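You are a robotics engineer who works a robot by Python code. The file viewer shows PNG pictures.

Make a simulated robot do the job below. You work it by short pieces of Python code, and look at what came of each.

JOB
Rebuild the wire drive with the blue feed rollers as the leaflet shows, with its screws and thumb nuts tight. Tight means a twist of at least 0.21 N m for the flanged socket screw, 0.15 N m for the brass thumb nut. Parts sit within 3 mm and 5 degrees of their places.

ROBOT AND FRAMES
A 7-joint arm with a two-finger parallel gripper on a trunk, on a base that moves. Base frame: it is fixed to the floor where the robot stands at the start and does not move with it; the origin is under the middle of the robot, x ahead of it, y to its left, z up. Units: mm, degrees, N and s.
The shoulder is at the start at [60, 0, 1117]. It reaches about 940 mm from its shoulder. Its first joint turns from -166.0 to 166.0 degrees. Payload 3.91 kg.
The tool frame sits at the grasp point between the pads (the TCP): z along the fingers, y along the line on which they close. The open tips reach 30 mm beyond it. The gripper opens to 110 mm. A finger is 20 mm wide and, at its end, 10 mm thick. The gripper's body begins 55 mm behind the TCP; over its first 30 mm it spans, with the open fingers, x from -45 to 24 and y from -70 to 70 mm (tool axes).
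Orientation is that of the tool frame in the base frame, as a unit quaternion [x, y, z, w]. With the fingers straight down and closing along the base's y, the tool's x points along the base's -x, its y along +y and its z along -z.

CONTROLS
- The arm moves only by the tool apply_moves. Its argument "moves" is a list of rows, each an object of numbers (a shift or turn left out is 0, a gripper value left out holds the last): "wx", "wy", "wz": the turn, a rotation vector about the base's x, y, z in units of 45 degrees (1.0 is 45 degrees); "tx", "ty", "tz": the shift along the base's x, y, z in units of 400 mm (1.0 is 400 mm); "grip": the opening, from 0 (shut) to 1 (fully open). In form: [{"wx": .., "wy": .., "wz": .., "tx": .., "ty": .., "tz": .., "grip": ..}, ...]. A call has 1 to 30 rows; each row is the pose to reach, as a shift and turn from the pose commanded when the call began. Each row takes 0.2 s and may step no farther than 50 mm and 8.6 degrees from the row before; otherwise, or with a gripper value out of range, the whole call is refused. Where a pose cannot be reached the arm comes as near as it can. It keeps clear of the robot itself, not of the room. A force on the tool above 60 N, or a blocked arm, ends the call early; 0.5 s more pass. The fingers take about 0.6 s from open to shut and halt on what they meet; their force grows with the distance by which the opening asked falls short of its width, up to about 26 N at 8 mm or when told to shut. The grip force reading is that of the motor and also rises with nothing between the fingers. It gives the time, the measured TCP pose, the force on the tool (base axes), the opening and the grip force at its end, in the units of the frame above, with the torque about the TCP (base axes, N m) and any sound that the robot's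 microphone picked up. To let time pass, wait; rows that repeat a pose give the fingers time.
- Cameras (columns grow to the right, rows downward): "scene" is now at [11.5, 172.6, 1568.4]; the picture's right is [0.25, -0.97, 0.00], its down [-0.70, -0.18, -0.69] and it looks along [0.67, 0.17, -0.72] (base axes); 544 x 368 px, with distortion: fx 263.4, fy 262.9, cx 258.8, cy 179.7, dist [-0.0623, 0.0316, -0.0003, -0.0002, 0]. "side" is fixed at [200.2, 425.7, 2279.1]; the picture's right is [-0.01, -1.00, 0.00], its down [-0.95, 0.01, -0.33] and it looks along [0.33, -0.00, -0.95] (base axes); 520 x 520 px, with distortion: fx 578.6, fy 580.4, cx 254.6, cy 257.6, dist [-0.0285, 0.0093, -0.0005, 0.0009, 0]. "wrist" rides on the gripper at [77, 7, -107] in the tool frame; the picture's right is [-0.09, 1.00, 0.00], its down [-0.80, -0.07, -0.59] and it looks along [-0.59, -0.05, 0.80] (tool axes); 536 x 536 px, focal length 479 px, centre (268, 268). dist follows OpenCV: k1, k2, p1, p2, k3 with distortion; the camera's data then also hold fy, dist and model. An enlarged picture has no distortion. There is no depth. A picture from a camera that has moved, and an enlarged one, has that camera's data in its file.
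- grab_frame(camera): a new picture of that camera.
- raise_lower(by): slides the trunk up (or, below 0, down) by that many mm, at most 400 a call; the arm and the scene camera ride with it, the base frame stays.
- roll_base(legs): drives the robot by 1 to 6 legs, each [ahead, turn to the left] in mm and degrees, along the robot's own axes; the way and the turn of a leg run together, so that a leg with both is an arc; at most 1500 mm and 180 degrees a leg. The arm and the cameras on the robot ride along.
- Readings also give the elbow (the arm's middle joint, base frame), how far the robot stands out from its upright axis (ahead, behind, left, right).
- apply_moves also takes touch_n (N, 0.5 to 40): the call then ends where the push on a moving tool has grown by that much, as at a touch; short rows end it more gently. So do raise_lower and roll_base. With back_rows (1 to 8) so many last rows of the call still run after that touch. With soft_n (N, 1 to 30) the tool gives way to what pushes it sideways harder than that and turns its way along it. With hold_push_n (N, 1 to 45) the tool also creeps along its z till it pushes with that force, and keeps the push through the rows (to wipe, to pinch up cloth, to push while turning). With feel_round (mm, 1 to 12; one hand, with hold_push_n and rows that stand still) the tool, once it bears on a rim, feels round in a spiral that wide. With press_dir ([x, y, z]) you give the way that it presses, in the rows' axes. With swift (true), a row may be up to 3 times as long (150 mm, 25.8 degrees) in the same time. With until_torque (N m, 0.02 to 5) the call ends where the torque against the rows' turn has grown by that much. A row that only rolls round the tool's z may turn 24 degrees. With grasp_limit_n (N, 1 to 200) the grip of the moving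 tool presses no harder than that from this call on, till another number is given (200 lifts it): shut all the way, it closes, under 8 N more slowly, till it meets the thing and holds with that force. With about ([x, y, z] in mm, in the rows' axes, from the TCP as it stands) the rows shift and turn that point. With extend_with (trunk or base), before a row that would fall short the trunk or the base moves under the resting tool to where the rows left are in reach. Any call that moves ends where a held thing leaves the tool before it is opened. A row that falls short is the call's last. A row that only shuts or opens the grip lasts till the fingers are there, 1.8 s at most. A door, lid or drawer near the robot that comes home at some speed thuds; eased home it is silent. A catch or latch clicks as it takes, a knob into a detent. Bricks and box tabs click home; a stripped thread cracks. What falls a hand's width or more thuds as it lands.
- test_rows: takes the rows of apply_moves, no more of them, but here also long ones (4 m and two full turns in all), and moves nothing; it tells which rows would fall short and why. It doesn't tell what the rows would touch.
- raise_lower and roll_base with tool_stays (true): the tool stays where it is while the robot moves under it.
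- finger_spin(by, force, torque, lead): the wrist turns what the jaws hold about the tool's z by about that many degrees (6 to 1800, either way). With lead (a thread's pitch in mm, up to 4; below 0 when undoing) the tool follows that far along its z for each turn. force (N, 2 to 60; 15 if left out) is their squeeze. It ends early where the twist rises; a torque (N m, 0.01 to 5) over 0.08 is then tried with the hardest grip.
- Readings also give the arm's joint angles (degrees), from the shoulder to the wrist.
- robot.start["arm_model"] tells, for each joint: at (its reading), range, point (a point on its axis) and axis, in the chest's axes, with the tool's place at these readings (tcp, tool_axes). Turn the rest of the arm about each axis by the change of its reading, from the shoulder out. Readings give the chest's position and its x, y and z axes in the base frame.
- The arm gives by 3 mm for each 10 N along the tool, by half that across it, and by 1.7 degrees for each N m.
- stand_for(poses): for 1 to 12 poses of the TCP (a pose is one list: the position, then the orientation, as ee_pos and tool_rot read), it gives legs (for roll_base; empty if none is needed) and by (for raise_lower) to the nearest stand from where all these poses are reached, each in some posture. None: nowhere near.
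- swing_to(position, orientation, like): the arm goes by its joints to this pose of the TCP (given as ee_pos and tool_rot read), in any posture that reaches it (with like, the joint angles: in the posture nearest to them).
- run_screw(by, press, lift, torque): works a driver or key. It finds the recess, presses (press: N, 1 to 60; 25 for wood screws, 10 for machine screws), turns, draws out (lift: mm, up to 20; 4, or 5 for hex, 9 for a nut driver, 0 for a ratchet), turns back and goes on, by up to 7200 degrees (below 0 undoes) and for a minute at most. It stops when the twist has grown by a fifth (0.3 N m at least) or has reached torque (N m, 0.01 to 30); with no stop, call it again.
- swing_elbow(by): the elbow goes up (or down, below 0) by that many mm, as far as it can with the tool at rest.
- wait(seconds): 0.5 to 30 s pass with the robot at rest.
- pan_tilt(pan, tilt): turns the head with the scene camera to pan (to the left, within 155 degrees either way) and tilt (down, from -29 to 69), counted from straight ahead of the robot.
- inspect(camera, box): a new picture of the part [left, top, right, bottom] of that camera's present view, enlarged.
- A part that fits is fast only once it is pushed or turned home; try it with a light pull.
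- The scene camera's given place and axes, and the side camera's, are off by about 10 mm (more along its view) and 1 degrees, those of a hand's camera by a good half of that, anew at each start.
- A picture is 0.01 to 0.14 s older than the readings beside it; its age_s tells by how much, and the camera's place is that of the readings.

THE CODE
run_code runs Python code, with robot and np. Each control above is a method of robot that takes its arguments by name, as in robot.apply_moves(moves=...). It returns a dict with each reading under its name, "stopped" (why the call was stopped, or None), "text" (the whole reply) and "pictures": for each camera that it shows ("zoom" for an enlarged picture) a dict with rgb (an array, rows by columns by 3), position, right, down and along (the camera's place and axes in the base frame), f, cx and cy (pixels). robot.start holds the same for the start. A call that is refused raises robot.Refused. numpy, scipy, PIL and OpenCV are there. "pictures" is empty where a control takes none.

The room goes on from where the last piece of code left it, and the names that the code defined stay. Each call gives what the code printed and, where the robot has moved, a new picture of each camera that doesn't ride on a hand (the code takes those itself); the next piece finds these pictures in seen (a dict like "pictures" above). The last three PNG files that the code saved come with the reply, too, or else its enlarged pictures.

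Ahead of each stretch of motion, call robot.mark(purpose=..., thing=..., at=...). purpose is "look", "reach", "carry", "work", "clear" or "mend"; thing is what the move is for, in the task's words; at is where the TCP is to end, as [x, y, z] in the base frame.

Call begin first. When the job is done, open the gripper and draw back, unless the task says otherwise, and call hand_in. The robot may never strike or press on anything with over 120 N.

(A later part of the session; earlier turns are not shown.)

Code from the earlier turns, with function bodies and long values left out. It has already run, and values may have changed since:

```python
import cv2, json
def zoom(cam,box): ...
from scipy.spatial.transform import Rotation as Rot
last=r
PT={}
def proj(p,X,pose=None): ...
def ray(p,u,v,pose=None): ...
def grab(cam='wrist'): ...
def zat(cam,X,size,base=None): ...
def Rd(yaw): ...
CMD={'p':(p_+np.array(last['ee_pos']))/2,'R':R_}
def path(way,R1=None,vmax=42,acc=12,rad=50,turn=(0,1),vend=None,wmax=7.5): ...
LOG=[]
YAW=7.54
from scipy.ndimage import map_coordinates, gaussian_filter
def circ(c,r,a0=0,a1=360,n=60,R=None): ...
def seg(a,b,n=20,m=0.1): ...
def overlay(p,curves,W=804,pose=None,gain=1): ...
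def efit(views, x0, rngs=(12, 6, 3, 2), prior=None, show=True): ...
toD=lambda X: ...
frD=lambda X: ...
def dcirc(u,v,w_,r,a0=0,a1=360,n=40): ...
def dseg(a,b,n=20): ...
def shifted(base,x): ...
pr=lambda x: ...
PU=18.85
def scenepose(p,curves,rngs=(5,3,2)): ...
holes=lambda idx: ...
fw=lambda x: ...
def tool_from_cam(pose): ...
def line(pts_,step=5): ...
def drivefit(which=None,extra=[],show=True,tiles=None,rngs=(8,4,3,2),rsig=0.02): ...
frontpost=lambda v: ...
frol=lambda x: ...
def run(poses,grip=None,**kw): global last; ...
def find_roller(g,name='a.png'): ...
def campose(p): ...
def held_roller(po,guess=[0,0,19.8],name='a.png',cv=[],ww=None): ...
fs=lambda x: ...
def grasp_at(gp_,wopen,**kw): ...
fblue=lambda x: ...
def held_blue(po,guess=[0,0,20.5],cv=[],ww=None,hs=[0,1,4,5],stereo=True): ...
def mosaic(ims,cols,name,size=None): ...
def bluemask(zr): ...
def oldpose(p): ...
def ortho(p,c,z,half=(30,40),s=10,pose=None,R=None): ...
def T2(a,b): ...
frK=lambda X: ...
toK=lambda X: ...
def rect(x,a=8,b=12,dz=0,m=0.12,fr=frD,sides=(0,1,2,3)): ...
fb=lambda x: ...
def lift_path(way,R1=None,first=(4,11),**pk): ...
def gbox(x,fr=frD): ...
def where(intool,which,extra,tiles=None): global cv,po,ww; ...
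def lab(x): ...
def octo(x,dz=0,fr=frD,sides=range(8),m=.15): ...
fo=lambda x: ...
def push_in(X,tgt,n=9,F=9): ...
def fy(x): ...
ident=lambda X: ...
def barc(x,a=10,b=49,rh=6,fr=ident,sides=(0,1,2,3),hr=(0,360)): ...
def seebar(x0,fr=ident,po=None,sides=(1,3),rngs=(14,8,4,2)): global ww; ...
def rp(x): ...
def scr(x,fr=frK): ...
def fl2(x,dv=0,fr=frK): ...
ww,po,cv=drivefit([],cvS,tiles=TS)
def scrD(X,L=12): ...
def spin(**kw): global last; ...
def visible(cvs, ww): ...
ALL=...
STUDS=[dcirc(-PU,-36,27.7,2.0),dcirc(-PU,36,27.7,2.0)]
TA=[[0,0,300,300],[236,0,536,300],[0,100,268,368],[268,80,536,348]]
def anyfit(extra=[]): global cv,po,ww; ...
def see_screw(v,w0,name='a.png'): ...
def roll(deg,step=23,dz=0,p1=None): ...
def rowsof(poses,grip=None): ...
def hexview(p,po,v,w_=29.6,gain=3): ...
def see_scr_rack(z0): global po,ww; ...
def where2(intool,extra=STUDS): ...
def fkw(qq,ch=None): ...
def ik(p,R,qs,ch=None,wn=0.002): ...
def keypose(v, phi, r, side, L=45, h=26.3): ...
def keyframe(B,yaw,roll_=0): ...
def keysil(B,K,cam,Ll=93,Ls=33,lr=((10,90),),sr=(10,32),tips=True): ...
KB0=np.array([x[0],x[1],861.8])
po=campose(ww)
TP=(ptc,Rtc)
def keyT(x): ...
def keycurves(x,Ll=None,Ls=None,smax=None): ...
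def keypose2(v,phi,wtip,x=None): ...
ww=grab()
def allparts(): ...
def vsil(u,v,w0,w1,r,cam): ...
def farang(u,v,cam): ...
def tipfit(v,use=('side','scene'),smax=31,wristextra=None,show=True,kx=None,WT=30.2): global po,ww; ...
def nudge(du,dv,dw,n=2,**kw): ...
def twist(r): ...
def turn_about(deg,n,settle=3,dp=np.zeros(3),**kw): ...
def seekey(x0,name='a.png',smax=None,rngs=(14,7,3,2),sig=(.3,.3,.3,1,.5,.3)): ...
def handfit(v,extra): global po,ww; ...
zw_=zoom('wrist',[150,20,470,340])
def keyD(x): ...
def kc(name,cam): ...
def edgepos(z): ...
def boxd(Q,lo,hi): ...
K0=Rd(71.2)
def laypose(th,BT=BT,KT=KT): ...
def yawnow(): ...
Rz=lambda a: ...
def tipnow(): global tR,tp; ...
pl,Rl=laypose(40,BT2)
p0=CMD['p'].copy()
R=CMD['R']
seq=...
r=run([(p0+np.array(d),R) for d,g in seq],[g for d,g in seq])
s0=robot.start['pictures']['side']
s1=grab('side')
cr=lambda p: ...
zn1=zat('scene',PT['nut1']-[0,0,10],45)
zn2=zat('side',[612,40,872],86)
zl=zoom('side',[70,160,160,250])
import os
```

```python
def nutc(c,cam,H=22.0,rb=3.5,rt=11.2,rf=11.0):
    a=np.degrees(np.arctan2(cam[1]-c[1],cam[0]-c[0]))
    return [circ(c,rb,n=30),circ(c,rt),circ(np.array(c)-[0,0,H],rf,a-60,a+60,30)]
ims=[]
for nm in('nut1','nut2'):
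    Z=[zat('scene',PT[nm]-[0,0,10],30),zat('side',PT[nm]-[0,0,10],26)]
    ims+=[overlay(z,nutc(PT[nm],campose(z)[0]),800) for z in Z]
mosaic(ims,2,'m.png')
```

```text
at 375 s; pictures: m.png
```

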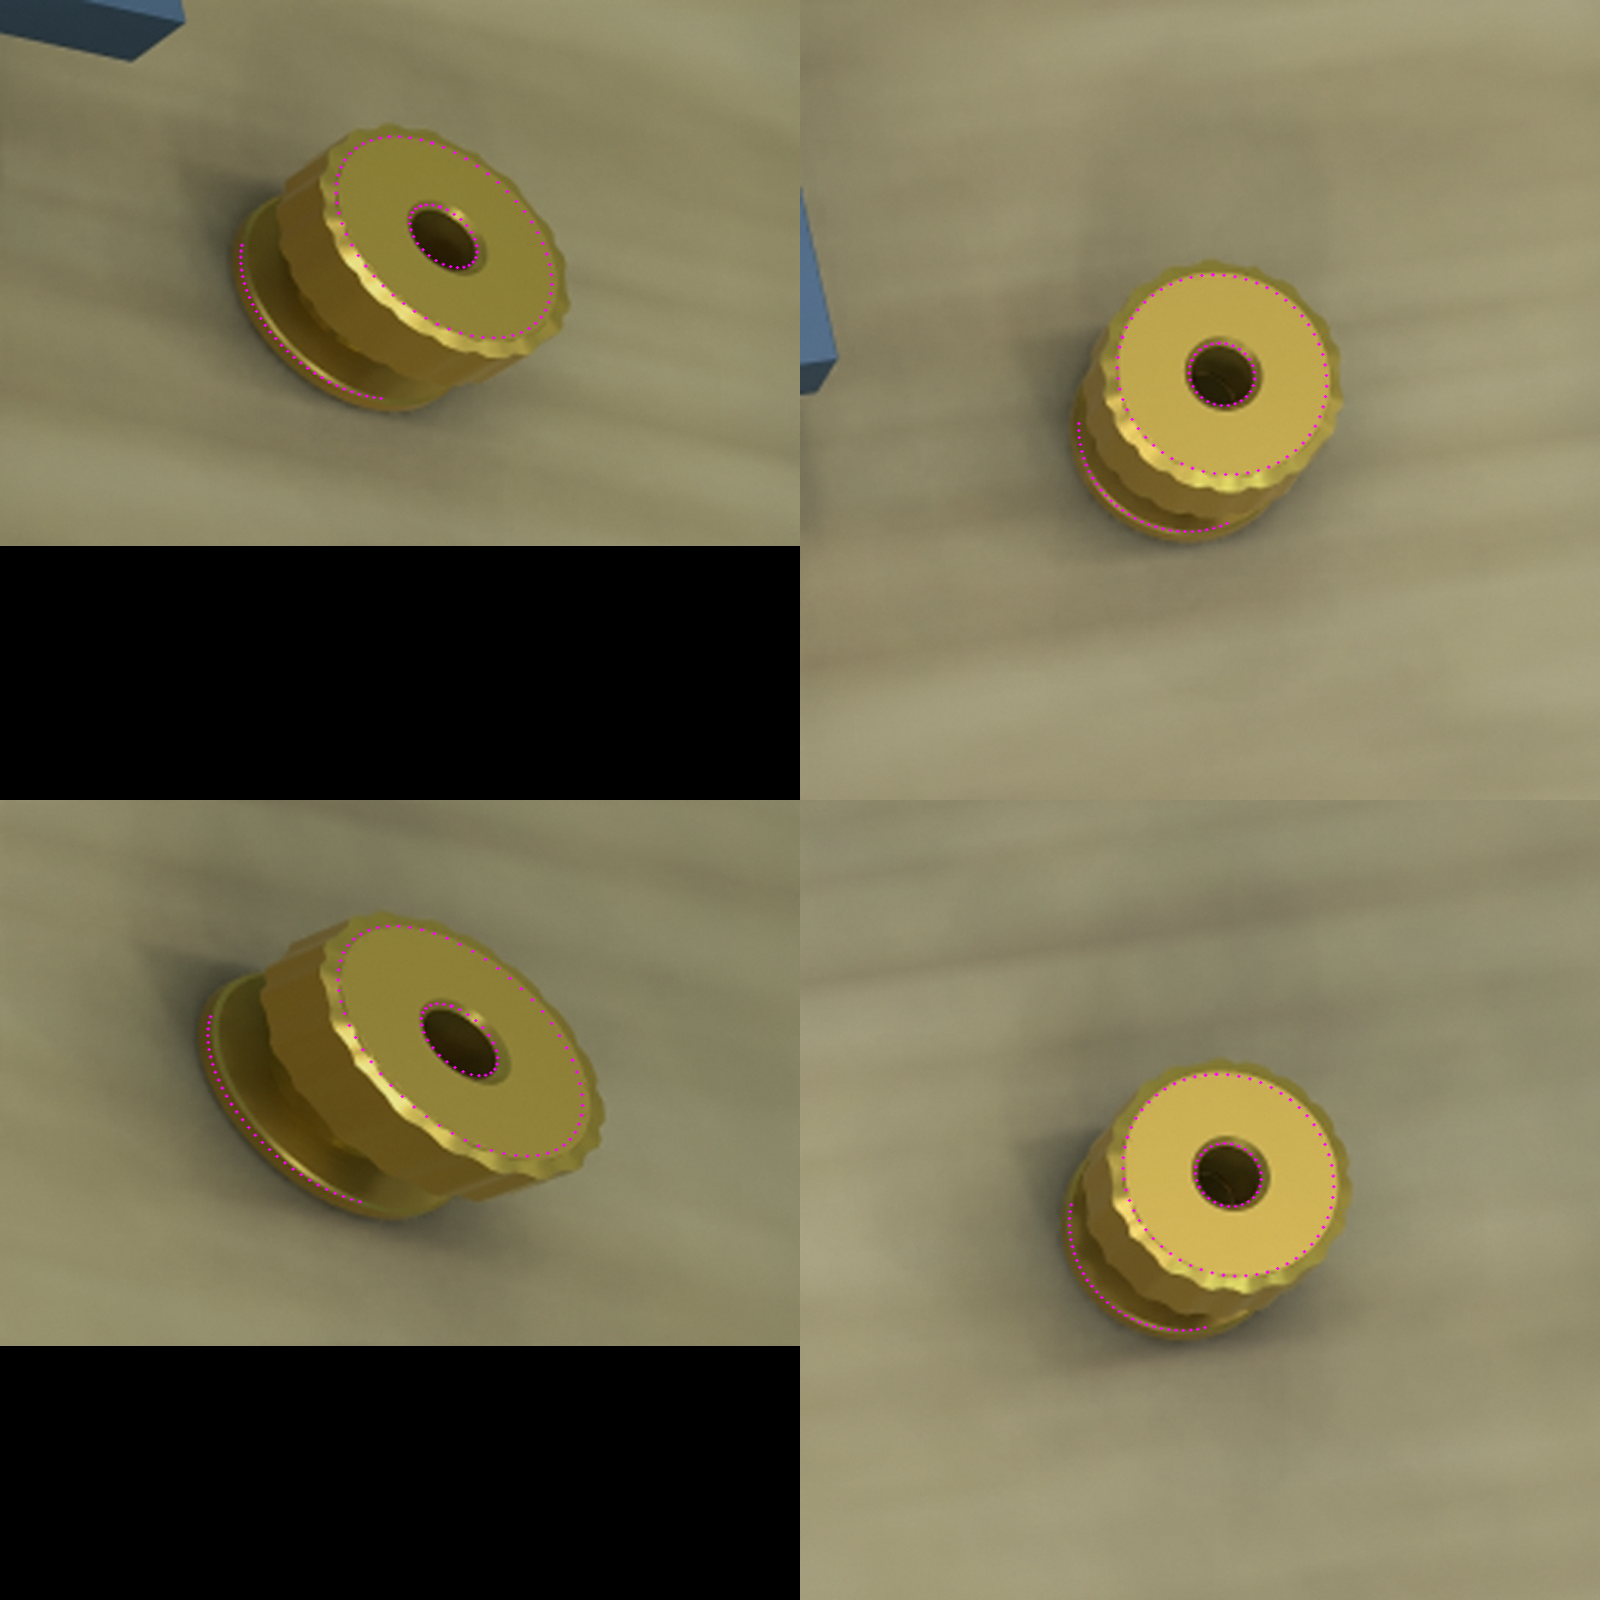

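```python
N1=PT['nut1'].copy(); Rn=Rd(YAW+20); ph=N1+[0,0,50]
ps=path([np.array([600,830,1000.]),np.array([650,420,1040.]),N1+[4,10,150],ph],Rn,acc=10,vmax=47,rad=70,turn=(0.03,.8))
print(len(ps),robot.test_rows(moves=rowsof(ps,46))['text'])
for p,R in ps[::2]: print(toD(p+R[:,2]*30),end=' ')
robot.mark(purpose='reach',thing='brass thumb nut',at=[float(a) for a in N1+[0,0,19]])
r=run(ps,46)
def nutfit(c0,name='m.png',free=False):
    global ww
    ww=grab(); z=zat('wrist',c0-[0,0,6],130,ww); cam=campose(z)[0]
    f=lambda x:visible([circ([x[0],x[1],x[2]],x[3],n=40),circ([x[0],x[1],x[2]],x[4],n=90)],ww) if False else [circ(x[:3],x[3],n=40),circ(x[:3],x[4],n=90)]
    x0=np.r_[c0,4.15,11.5]
    # coarse start from the dark bore
    g=np.asarray(z['rgb'],float); m=gaussian_filter(g[...,0]+g[...,1],8); uv=proj(z,c0)[0]; yy,xx=np.mgrid[:m.shape[0],:m.shape[1]]
    m[np.hypot(xx-uv[0],yy-uv[1])>70]=1e9; v_,u_=np.unravel_index(np.argmin(m),m.shape); o,d=ray(z,u_,v_); x0[:3]=o+d*(c0[2]-o[2])/d[2]
    x=efit([(z,f,None)],x0,rngs=(14,8,4,3,2),prior=lambda x:[(x[2]-c0[2])/.05,(x[3]-4.15)/.05,(x[4]-11.5)/.05])
    tp,tR=tool_from_cam(campose(ww)); print('nut in tool',tR.T@(x[:3]-tp))
    mosaic([ww['rgb'],overlay(z,f(x)+nutc(x[:3],cam,rf=12)[2:],800)],2,name,800); return x,tp,tR
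x,tp,tR=nutfit(N1)
```

```text
23 every row is in reach
[ -5.39 634.51 -28.58] [  0.39 610.35  13.94] [  5.77 534.38  49.43] [  7.46 440.39  57.03] [  9.05 345.89  64.6 ] [ 10.5  250.96  72.44] [  6.36 155.67  77.09] [-8.38 61.11 75.27] [-25.05 -33.4   72.71] [ -43.15 -123.73   60.15] [ -50.4  -149.86   -0.38] [ -51.97 -152.65  -30.08] t 379.6 pos [624.3, 89.1, 931.0] F [-0.2, 0.2, 0.0] T [0.02, 0.02, -0.01] w 46.9 gf 0.1 J [22.1, 28.5, -22.2, 129.4, 24.5, 26.0, -84.9] | stop: None
    joints allow a turn about the tool's z of: [300.0, -170.0]
   cmd [625.15  91.61 932.03] cam-derived [624.19  88.97 931.04] rot err [ 0.01 -0.03 -0.27] chest z 1117.5
fit [624.92  93.37 882.03   3.88  12.31] n 85 inl 0.66 med 0.75
nut in tool [-2.64  3.59 49.02]
at 380 s; pictures: scene, side, m.png
```

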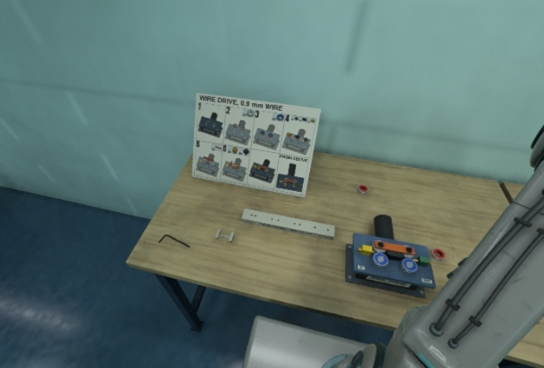

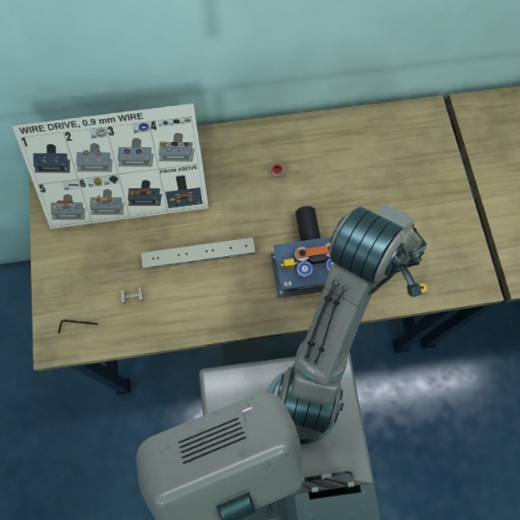

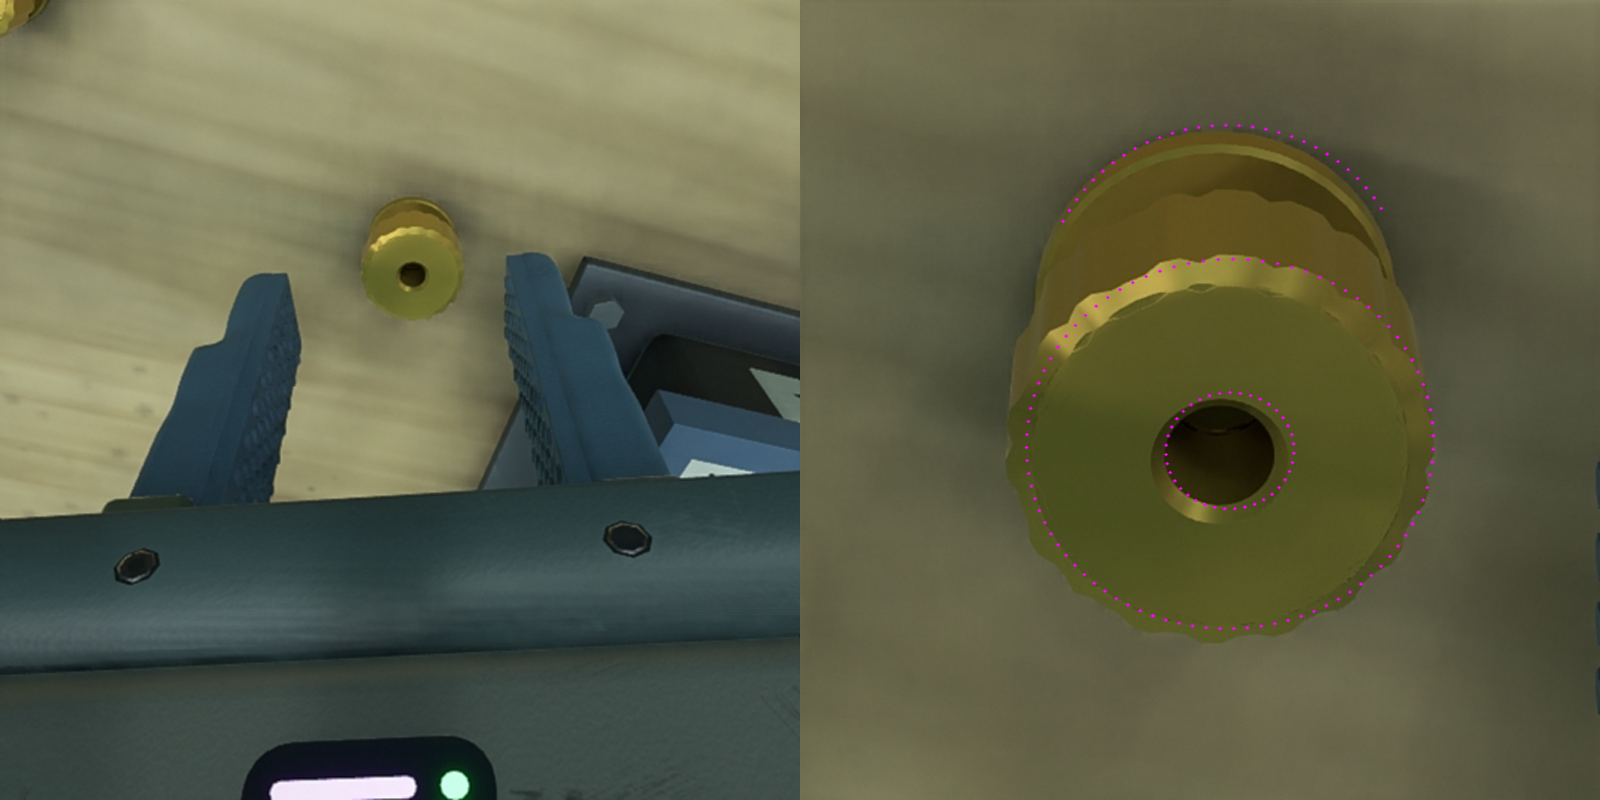

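```python
from scipy import ndimage as ndi
def nutfit(c0,name='m.png',sz=.05):
    global ww
    ww=grab(); z=zat('wrist',c0-[0,0,6],130,ww); cam=campose(z)[0]
    f=lambda x:[circ(x[:3],x[3],n=50),circ(x[:3]-[0,0,x[5]],x[4],n=50)]
    x0=np.r_[c0,4.15,3.3,.85]
    g=np.asarray(z['rgb'],float); G=g[...,0]+g[...,1]; m=gaussian_filter(G,8); uv=proj(z,c0)[0]; yy,xx=np.mgrid[:m.shape[0],:m.shape[1]]
    m[np.hypot(xx-uv[0],yy-uv[1])>80]=1e9; v_,u_=np.unravel_index(np.argmin(m),m.shape)
    ring=np.hypot(xx-u_,yy-v_); face=np.median(G[(ring>80)&(ring<95)])
    L,_=ndi.label(gaussian_filter(G,2)<m[v_,u_]+.6*(face-m[v_,u_])); M=ndi.binary_fill_holes(L==L[v_,u_]); v_,u_=ndi.center_of_mass(M)
    o,d=ray(z,u_,v_); x0[:3]=o+d*(c0[2]-.85-o[2])/d[2]+[0,0,.85]
    x=efit([(z,f,None)],x0,rngs=(4,3,2,2),prior=lambda x:[(x[2]-c0[2])/sz,(x[3]-4.15)/.2,(x[4]-3.3)/.2,(x[5]-.85)/.2])
    tp,tR=tool_from_cam(campose(ww)); print('nut in tool',tR.T@(x[:3]-tp),'area',M.sum())
    a=np.degrees(np.arctan2(cam[1]-x[1],cam[0]-x[0]))
    mosaic([ww['rgb'],overlay(z,f(x)+[circ(x[:3],11.5),circ(x[:3]-[0,0,1.5],13),circ(x[:3]-[0,0,21.5],12,a-60,a+60,30),circ(x[:3]-[0,0,11],13,a-60,a+60,30)],800)],2,name,800); return x,tp,tR
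x,tp,tR=nutfit(N1)
```

```text
fit [625.83  93.08 882.03   4.17   3.34   0.85] n 101 inl 1.0 med 0.01
nut in tool [-3.31  2.91 49.02] area 4434
at 380 s; pictures: m.png
```

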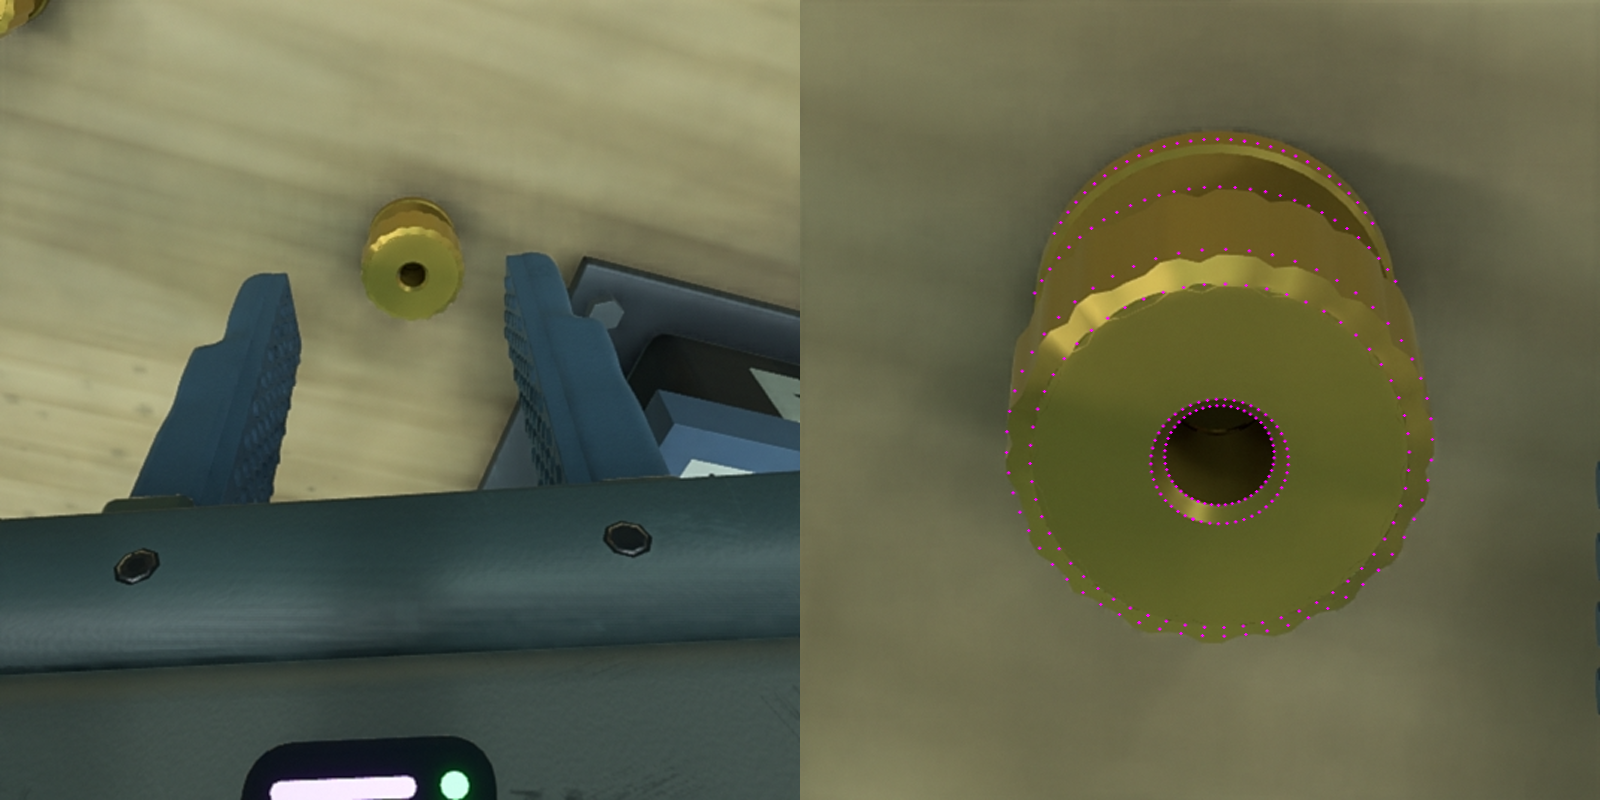

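```python
it=tR.T@(x[:3]-tp); xa=x.copy(); ita=it.copy(); tpa=tp.copy(); eea=np.array(last['ee_pos'])
p1=CMD['p']+CMD['R']@np.array([it[0]*.8,it[1]*.7,it[2]-19])
ps=path([p1],acc=6); r=run(ps,list(np.linspace(46,35,len(ps))))
x,tp,tR=nutfit(xa[:3])
print('moved cam',tp-tpa,'ee',np.array(last['ee_pos'])-eea)
```

```text
t 380.9 pos [627.6, 94.9, 902.3] F [0.4, 0.6, 0.7] T [-0.01, 0.0, 0.01] w 35.5 gf 0.1 J [24.5, 32.2, -18.3, 129.8, 27.3, 21.4, -86.7] | stop: None
    joints allow a turn about the tool's z of: [300.0, -170.0]
   cmd [626.56  94.64 902.01] cam-derived [625.74  95.32 902.63] rot err [-0.08 -0.06 -0.26] chest z 1117.5
fit [625.75  93.08 882.03   4.19   3.36   0.84] n 101 inl 1.0 med 0.01
nut in tool [ 1.03 -1.96 20.61] area 5910
moved cam [  1.55   6.35 -28.41] ee [  3.3   5.8 -28.7]
at 381 s; pictures: scene, side, m.png
```

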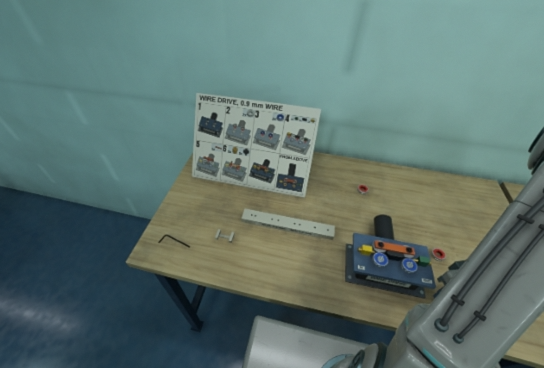

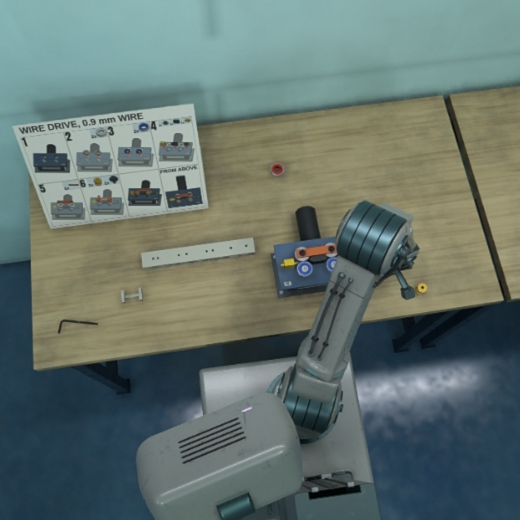

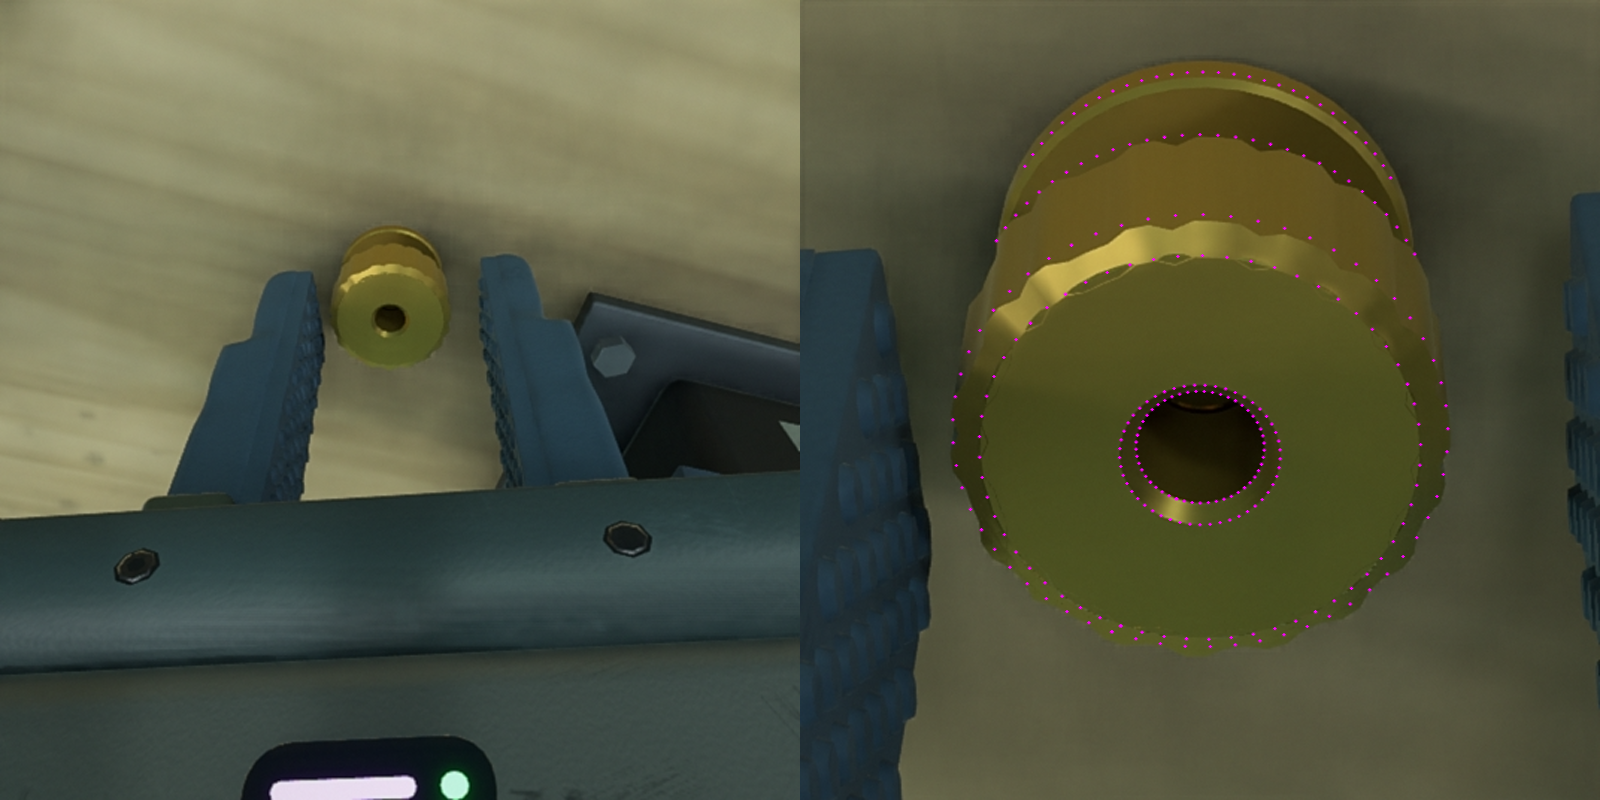

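```python
p1=CMD['p']+[0,0,-1.0]
r=run([(p1,CMD['R']),(p1,CMD['R'])],[33,0])
def nuthand(c0,name='a.png',rngs=(12,6,3,2,2)):
    z=zoom('wrist',[205,135,335,265])
    def f(x):
        Q=Rot.from_rotvec(np.radians([x[3],x[4],0])).as_matrix(); c=x[:3]
        return [circ(c,4.18,n=50,R=Q),circ(c+Q[:,2]*.85,3.35,n=50,R=Q),circ(c,11.5,-50,50,30,R=Q),circ(c+Q[:,2]*x[5],12.0,-45,45,40,R=Q)]
    x0=np.r_[c0,0,0,23.]
    x=efit([(z,f,TP)],x0,rngs=rngs,prior=lambda x:[(x[2]-c0[2])/.1,x[3]/3,x[4]/.05,(x[5]-23)/2])
    mosaic([overlay(z,f(x),800,pose=TP,gain=1.3)],1,name); return x
xh=nuthand(np.array([1.0,0,19.6]),rngs=(5,3,2,2))
```

```text
t 381.6 pos [627.7, 94.9, 902.5] F [0.3, -0.4, 3.3] T [0.08, 0.04, 0.01] w 25.1 gf 25.9 J [24.5, 32.2, -18.3, 129.7, 27.3, 21.5, -86.6] | stop: None
    joints allow a turn about the tool's z of: [300.0, -170.0]
   cmd [626.56  94.64 901.01] cam-derived [625.81  95.41 902.74] rot err [-0.03 -0.05 -0.26] chest z 1117.6
fit [ 1.26 -0.1  20.47  0.1   0.   20.71] n 170 inl 0.91 med 0.12
at 382 s; pictures: scene, side, a.png
```

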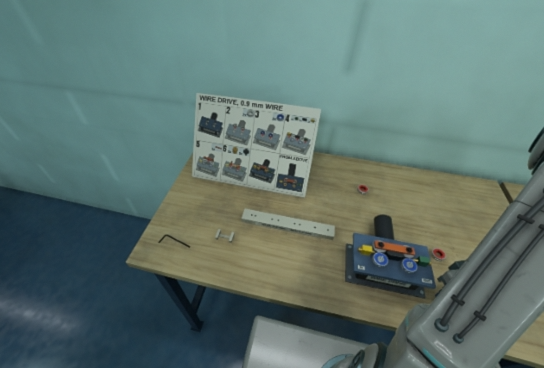

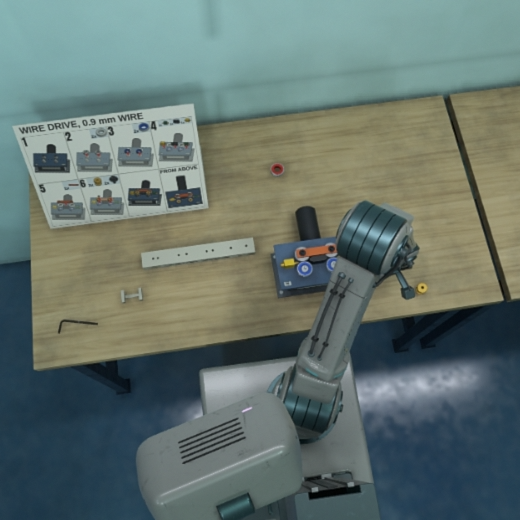

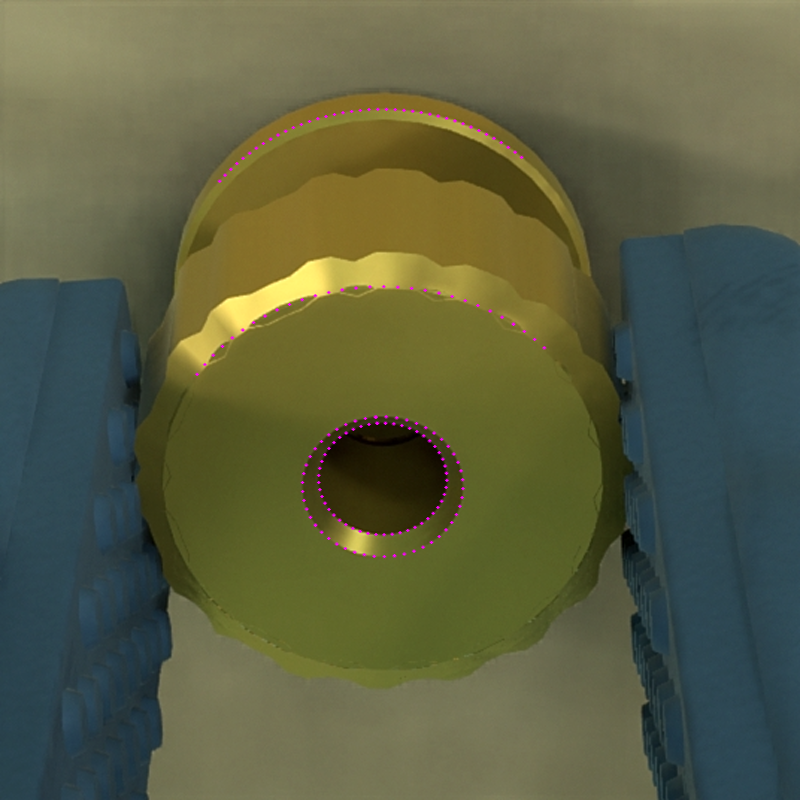

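```python
NB=np.array([xh[0],xh[1],xh[2]+23.0])
ph=frD([-PU,36-1.3,32.5])-Rn@NB
ps=lift_path([CMD['p']+[0,0,122],ph+[0,0,16],ph],Rn,acc=8,vmax=40,rad=35)
for p,R in ps: print(toD(p+R@NB),end=' ')
robot.mark(purpose='carry',thing='brass thumb nut',at=[float(a) for a in ph-[0,0,7]])
r=run(ps)
def nutnow(v):
    global tp,tR,ww,po,cv
    w0=grab(); p_,R_=tool_from_cam(campose(w0))
    hull=cv2.convexHull(np.concatenate([proj(w0,circ(np.r_[NB[:2],z_],15)@R_.T+p_) for z_ in(NB[2]-24,NB[2]+1)]).astype(np.float32))
    out=[]
    for c in visible(ALL+STUDS,w0):
        ok=np.array([cv2.pointPolygonTest(hull,(float(a),float(b)),False)<0 for a,b in proj(w0,c)]); idx=np.flatnonzero(ok)
        out+=[c[q] for q in np.split(idx,np.flatnonzero(np.diff(idx)>1)+1) if len(q)>=5]
    ww,po,cv=drivefit([],out,tiles=TA); tp,tR=tool_from_cam(po); T=toD(tp+tR@NB)
    print('nut bottom',T,'axis',toD(tp+tR@[0,0,25]),'tilt',np.degrees(tR[:2,2]),'ERR',np.array([-PU,v])-T[:2]); return T
T=nutnow(36); xh2=nuthand(xh[:3],rngs=(4,3,2))
mosaic([overlay(ww,cv,800,pose=po),zat('scene',frD([-PU,36,32]),36)['rgb']],2,'m.png',800)
```

```text
[ -51.33 -150.35  -70.57] [ -51.33 -150.35  -63.57] [ -51.33 -150.35  -56.16] [ -51.33 -150.35  -41.34] [ -51.33 -150.35  -19.11] [ -51.33 -150.35   10.53] [ -48.89 -136.49   42.82] [ -42.62 -100.76   47.72] [-36.22 -64.26  47.93] [-29.81 -27.77  48.14] [-24.69   1.42  48.29] [-20.86  23.26  46.97] [-18.85  34.7   39.91] [-18.85  34.7   32.5 ] t 384.8 pos [634.9, 283.5, 1007.6] F [0.2, 0.3, -0.9] T [0.0, 0.02, -0.01] w 25.1 gf 25.8 J [-11.5, 10.7, -24.0, 137.1, 7.9, 33.2, -39.5] | stop: None
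    joints allow a turn about the tool's z of: [270.0, -140.0]
   cmd [ 634.48  282.36 1008.08] cam-derived [ 635.14  281.19 1007.45] rot err [-0.08 -0.08 -0.19] chest z 1117.4
fit [-0.72  0.45  1.49  0.   -0.09  0.  ] n 615 inl 1.0 med 0.25
nut bottom [-18.73  33.92  33.47] axis [-17.62  34.48  51.95] tilt [ 0.16 -0.08] ERR [-0.12  2.08]
fit [ 1.26 -0.1  20.46  0.16 -0.   22.91] n 169 inl 0.95 med 0.05
at 385 s; pictures: scene, side, a.png, m.png
```

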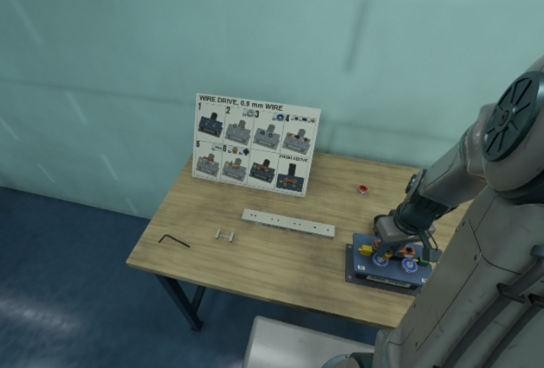

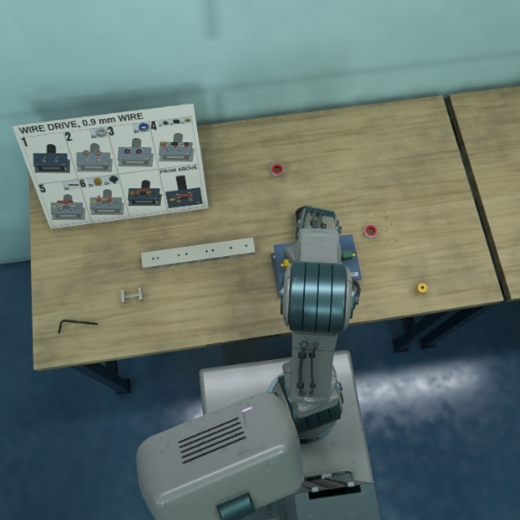

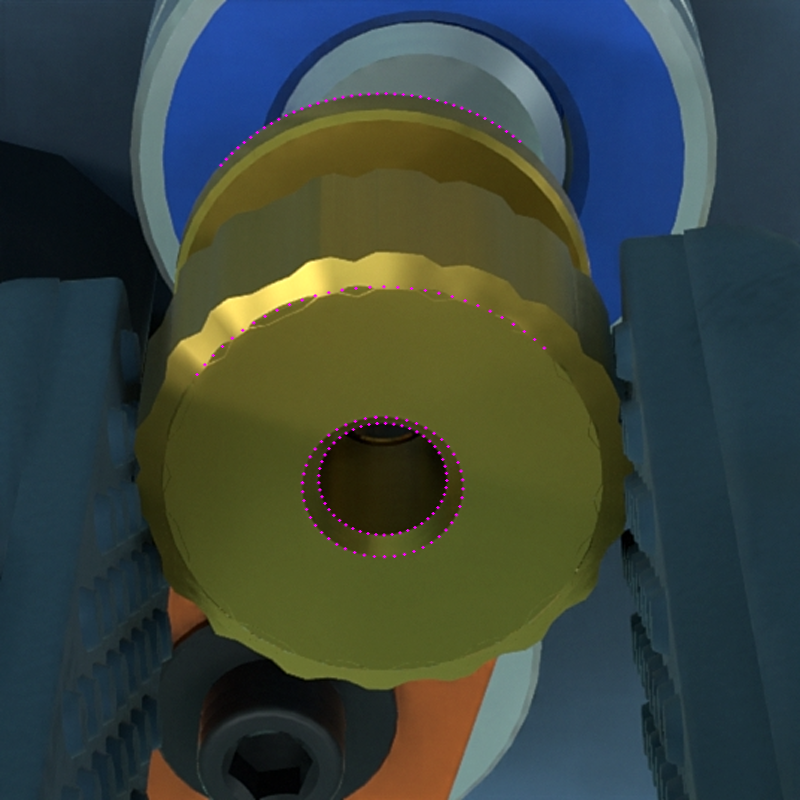

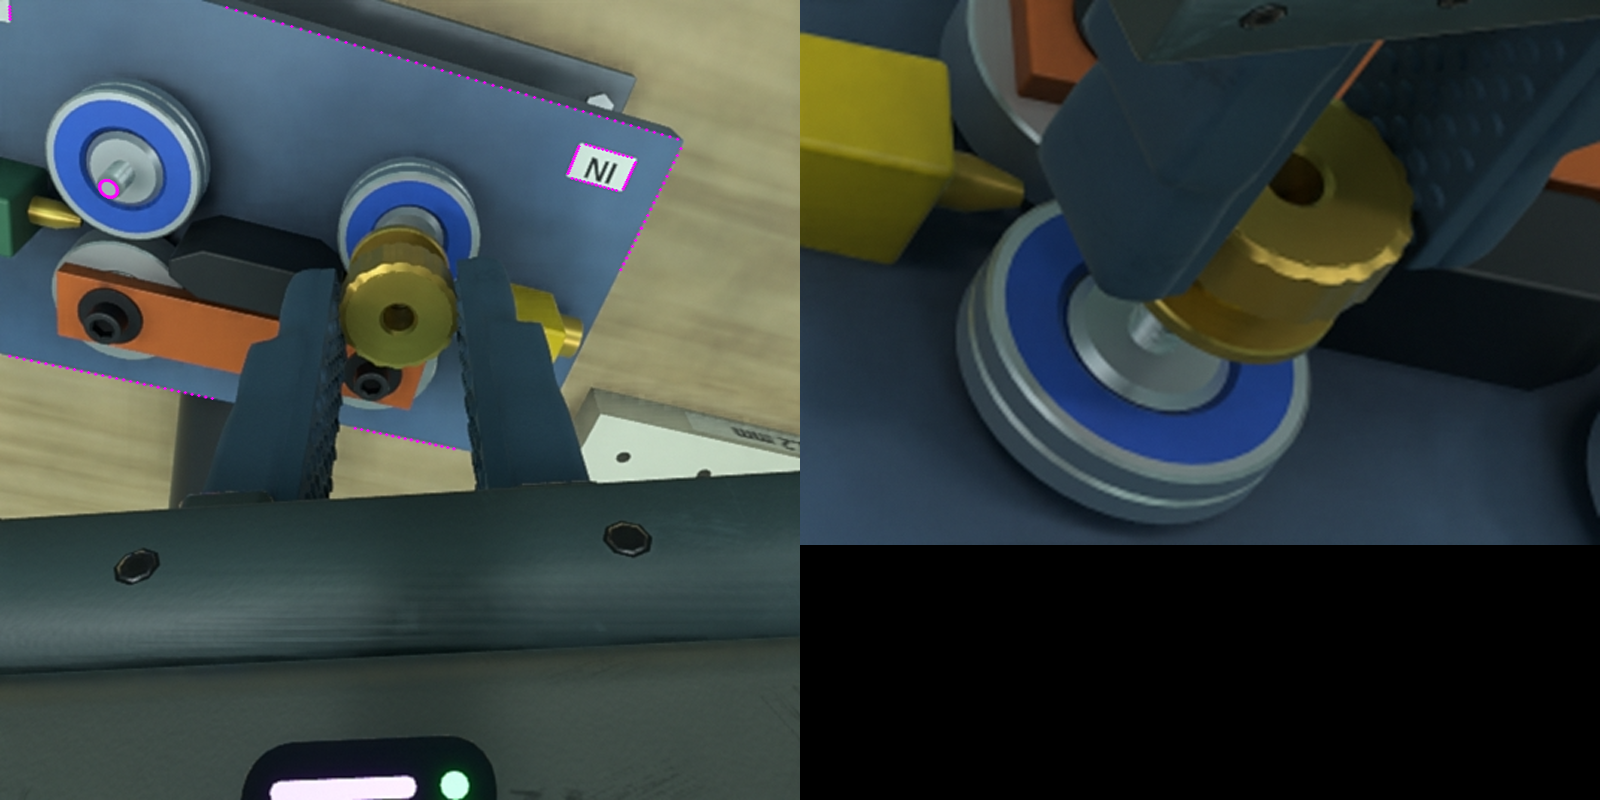

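```python
for c_,p_,e_,R_,J_ in LOG:
    d=toD(p_)
    if abs(d[0]-19)<3 and abs(abs(d[1])-36)<3 and R_[2,2]<-.99 and d[2]>50 and d[2]<75: print(d,round(np.degrees(np.arctan2(-R_[1,0],-R_[0,0])),0),J_[6],end=' | ')
print()
r=nudge(-.1,2.0,-4.2,3); T=nutnow(36); e=np.array([-PU,36])-T[:2]
if np.linalg.norm(e)<1.0:
    r=nudge(e[0]*.7,e[1]*.7,0,6,hold_push_n=4); T=nutnow(36); xh2=nuthand(xh[:3],rngs=(4,3,2))
mosaic([overlay(ww,cv,800,pose=po),zat('scene',frD([-PU,36,32]),36)['rgb']],2,'m.png',800)
```

```text
[ 18.7  -37.04  63.45] 8.0 -21.5 | [19.53 35.51 59.26] 7.0 -10.0 | [16.43 36.62 52.44] 8.0 -9.7 | [ 18.61 -35.92  73.49] 8.0 -20.6 | [ 19.84 -35.11  66.35] 7.0 -20.2 | [ 19.81 -36.03  59.09] 8.0 -20.4 | [ 19.35 -35.67  55.39] 26.0 -40.6 | [ 18.93 -35.33  53.9 ] -71.0 44.1 | [ 18.91 -34.81  53.56] -95.0 64.5 | [ 19.34 -34.39  54.11] -95.0 64.7 | [20.11 35.37 72.3 ] 8.0 -13.8 | [20.28 36.4  68.8 ] 7.0 -13.7 | [19.91 36.67 58.37] 8.0 -14.1 | 
t 385.7 pos [635.0, 285.2, 1003.7] F [-0.4, -0.3, -1.3] T [0.01, -0.03, -0.01] w 25.1 gf 26.4 J [-11.6, 11.1, -23.7, 137.6, 8.3, 32.3, -39.5] | stop: None
    joints allow a turn about the tool's z of: [270.0, -140.0]
   cmd [ 634.12  284.32 1003.88] cam-derived [ 634.12  283.67 1003.01] rot err [-0.07 -0.11 -0.23] chest z 1117.4
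fit [-1.07 -0.2   2.02 -0.   -0.1   0.08] n 594 inl 1.0 med 0.25
nut bottom [-19.78  36.01  29.58] axis [-18.7   36.56  48.05] tilt [ 0.22 -0.07] ERR [ 0.93 -0.01]
t 387.2 pos [633.9, 284.6, 997.3] F [0.2, 0.5, -0.2] T [-0.02, 0.0, 0.04] w 25.1 gf 26.2 J [-11.1, 12.1, -23.3, 137.7, 9.2, 31.3, -40.5] | stop: None
    joints allow a turn about the tool's z of: [270.0, -210.0]
   cmd [634.76 284.41 997.35] cam-derived [633.72 283.73 997.4 ] rot err [ 0.08 -0.13 -0.17] chest z 1117.3
fit [ 0.09  0.11  1.78 -0.19 -0.02  0.  ] n 583 inl 1.0 med 0.25
nut bottom [-19.24  35.79  23.53] axis [-18.13  36.36  42.  ] tilt [ 0.15 -0.11] ERR [0.39 0.21]
fit [ 1.25 -0.11 20.47 -0.35 -0.   23.37] n 169 inl 0.88 med 0.23
at 387 s; pictures: scene, side, a.png, m.png
```

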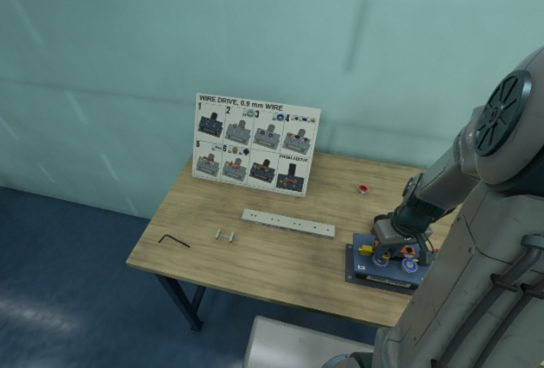

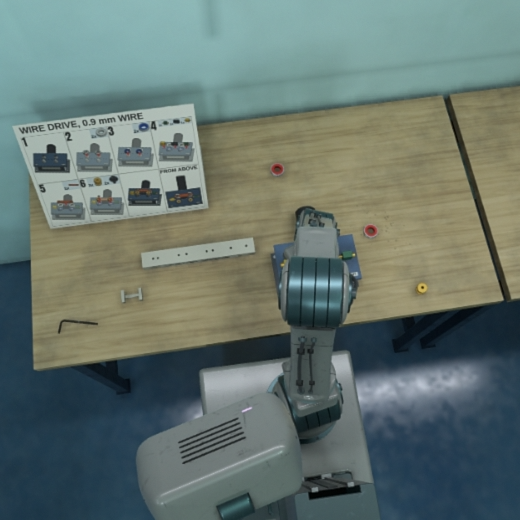

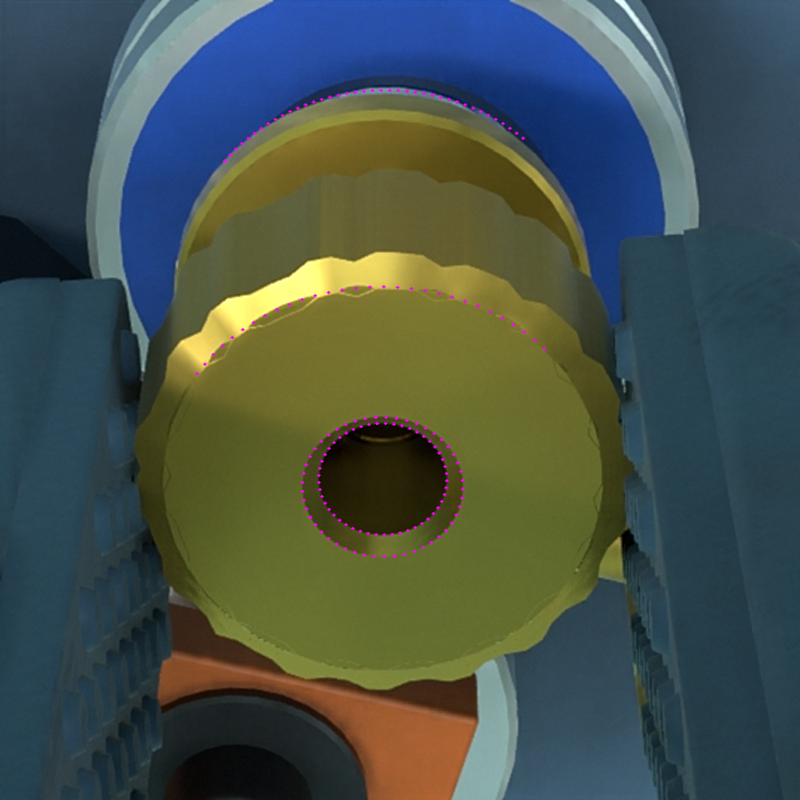

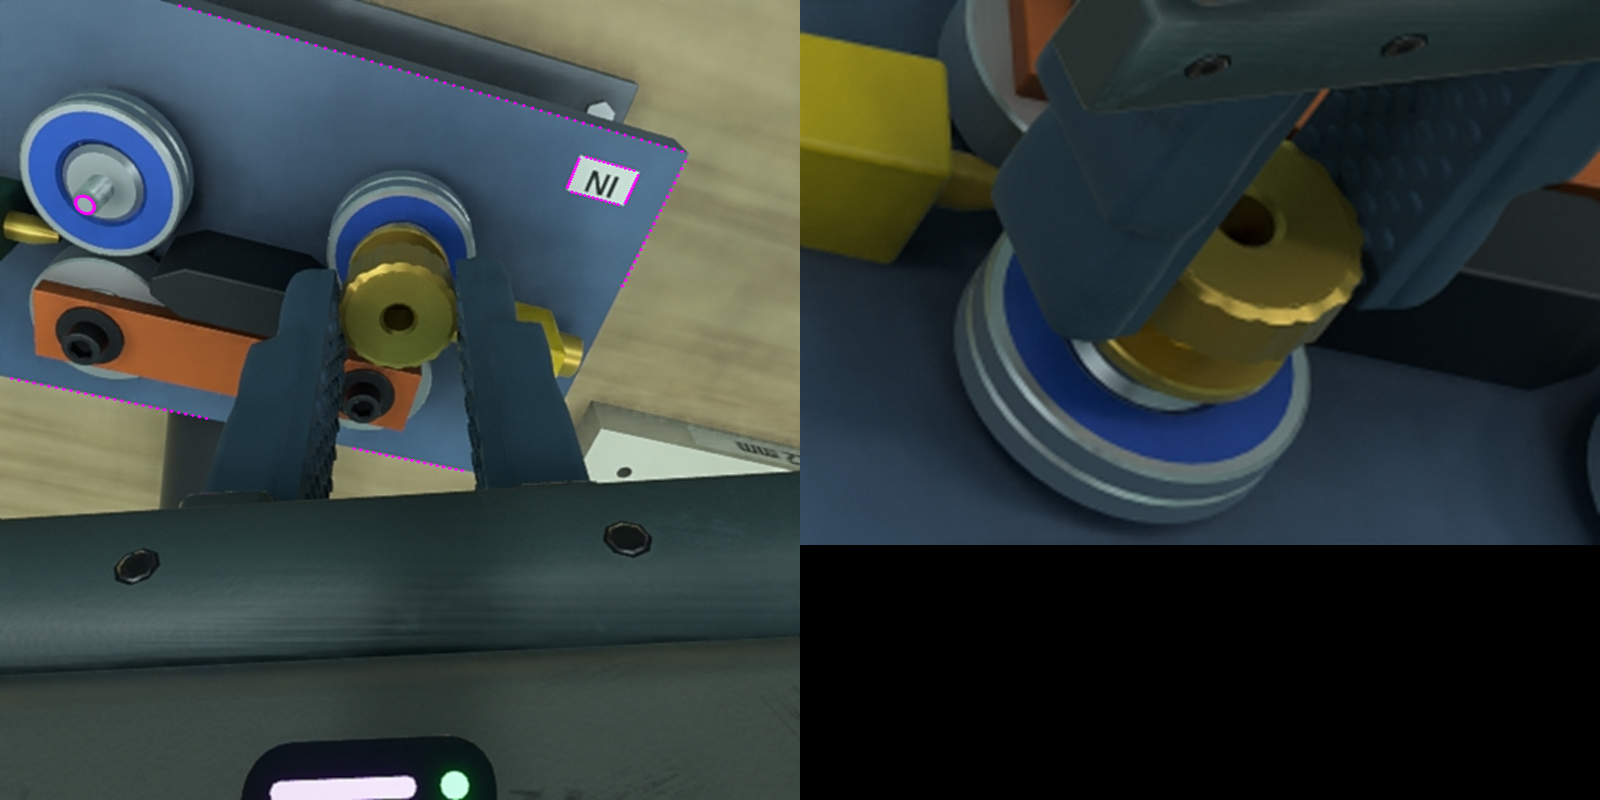

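```python
robot.mark(purpose='work',thing='brass thumb nut',at=[float(a) for a in frD([-PU,36,59.5])])
TIP=NB.copy()
def start_thread(deg=96,n=12,pre=3):
    c=CMD['p']+CMD['R']@TIP; ps=[(CMD['p'].copy(),CMD['R'])]*pre
    for i in range(n):
        Q=Rz(-deg*(i+1)/n); ps.append((c+Q@(CMD['p']-c),Q@CMD['R']))
    r=run(ps,hold_push_n=4); twist(r); return r
r=start_thread(); T=nutnow(36); xh2=nuthand(xh[:3],rngs=(4,3,2))
mosaic([overlay(ww,cv,800,pose=po),zat('scene',frD([-PU,36,32]),36)['rgb']],2,'m.png',800)
```

```text
t 390.8 pos [634.3, 283.7, 995.9] F [-0.6, 0.3, 3.9] T [0.02, 0.03, 0.0] w 25.1 gf 25.5 J [-27.9, 15.4, -42.3, 137.8, 19.3, 32.2, 45.4] | stop: None
    joints allow a turn about the tool's z of: [170.0, -300.0]
   cmd [634.25 282.59 994.97] cam-derived [633.35 282.83 994.04] rot err [-0.11  0.   -0.38] chest z 1117.4
   >> F drive [-0.56  0.38  3.9 ] M about tip [ 0.  0. -0.] twist -0.001 -0.001
fit [ 0.01 -1.03  1.96 -0.    0.    0.24] n 342 inl 0.99 med 0.23
nut bottom [-18.96  35.98  20.43] axis [-18.55  34.81  38.9 ] tilt [-0.   -0.11] ERR [0.11 0.02]
fit [ 0.58 -0.16 21.48 -0.04  0.01 23.3 ] n 172 inl 0.99 med 0.23
at 391 s; pictures: scene, side, a.png, m.png
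```

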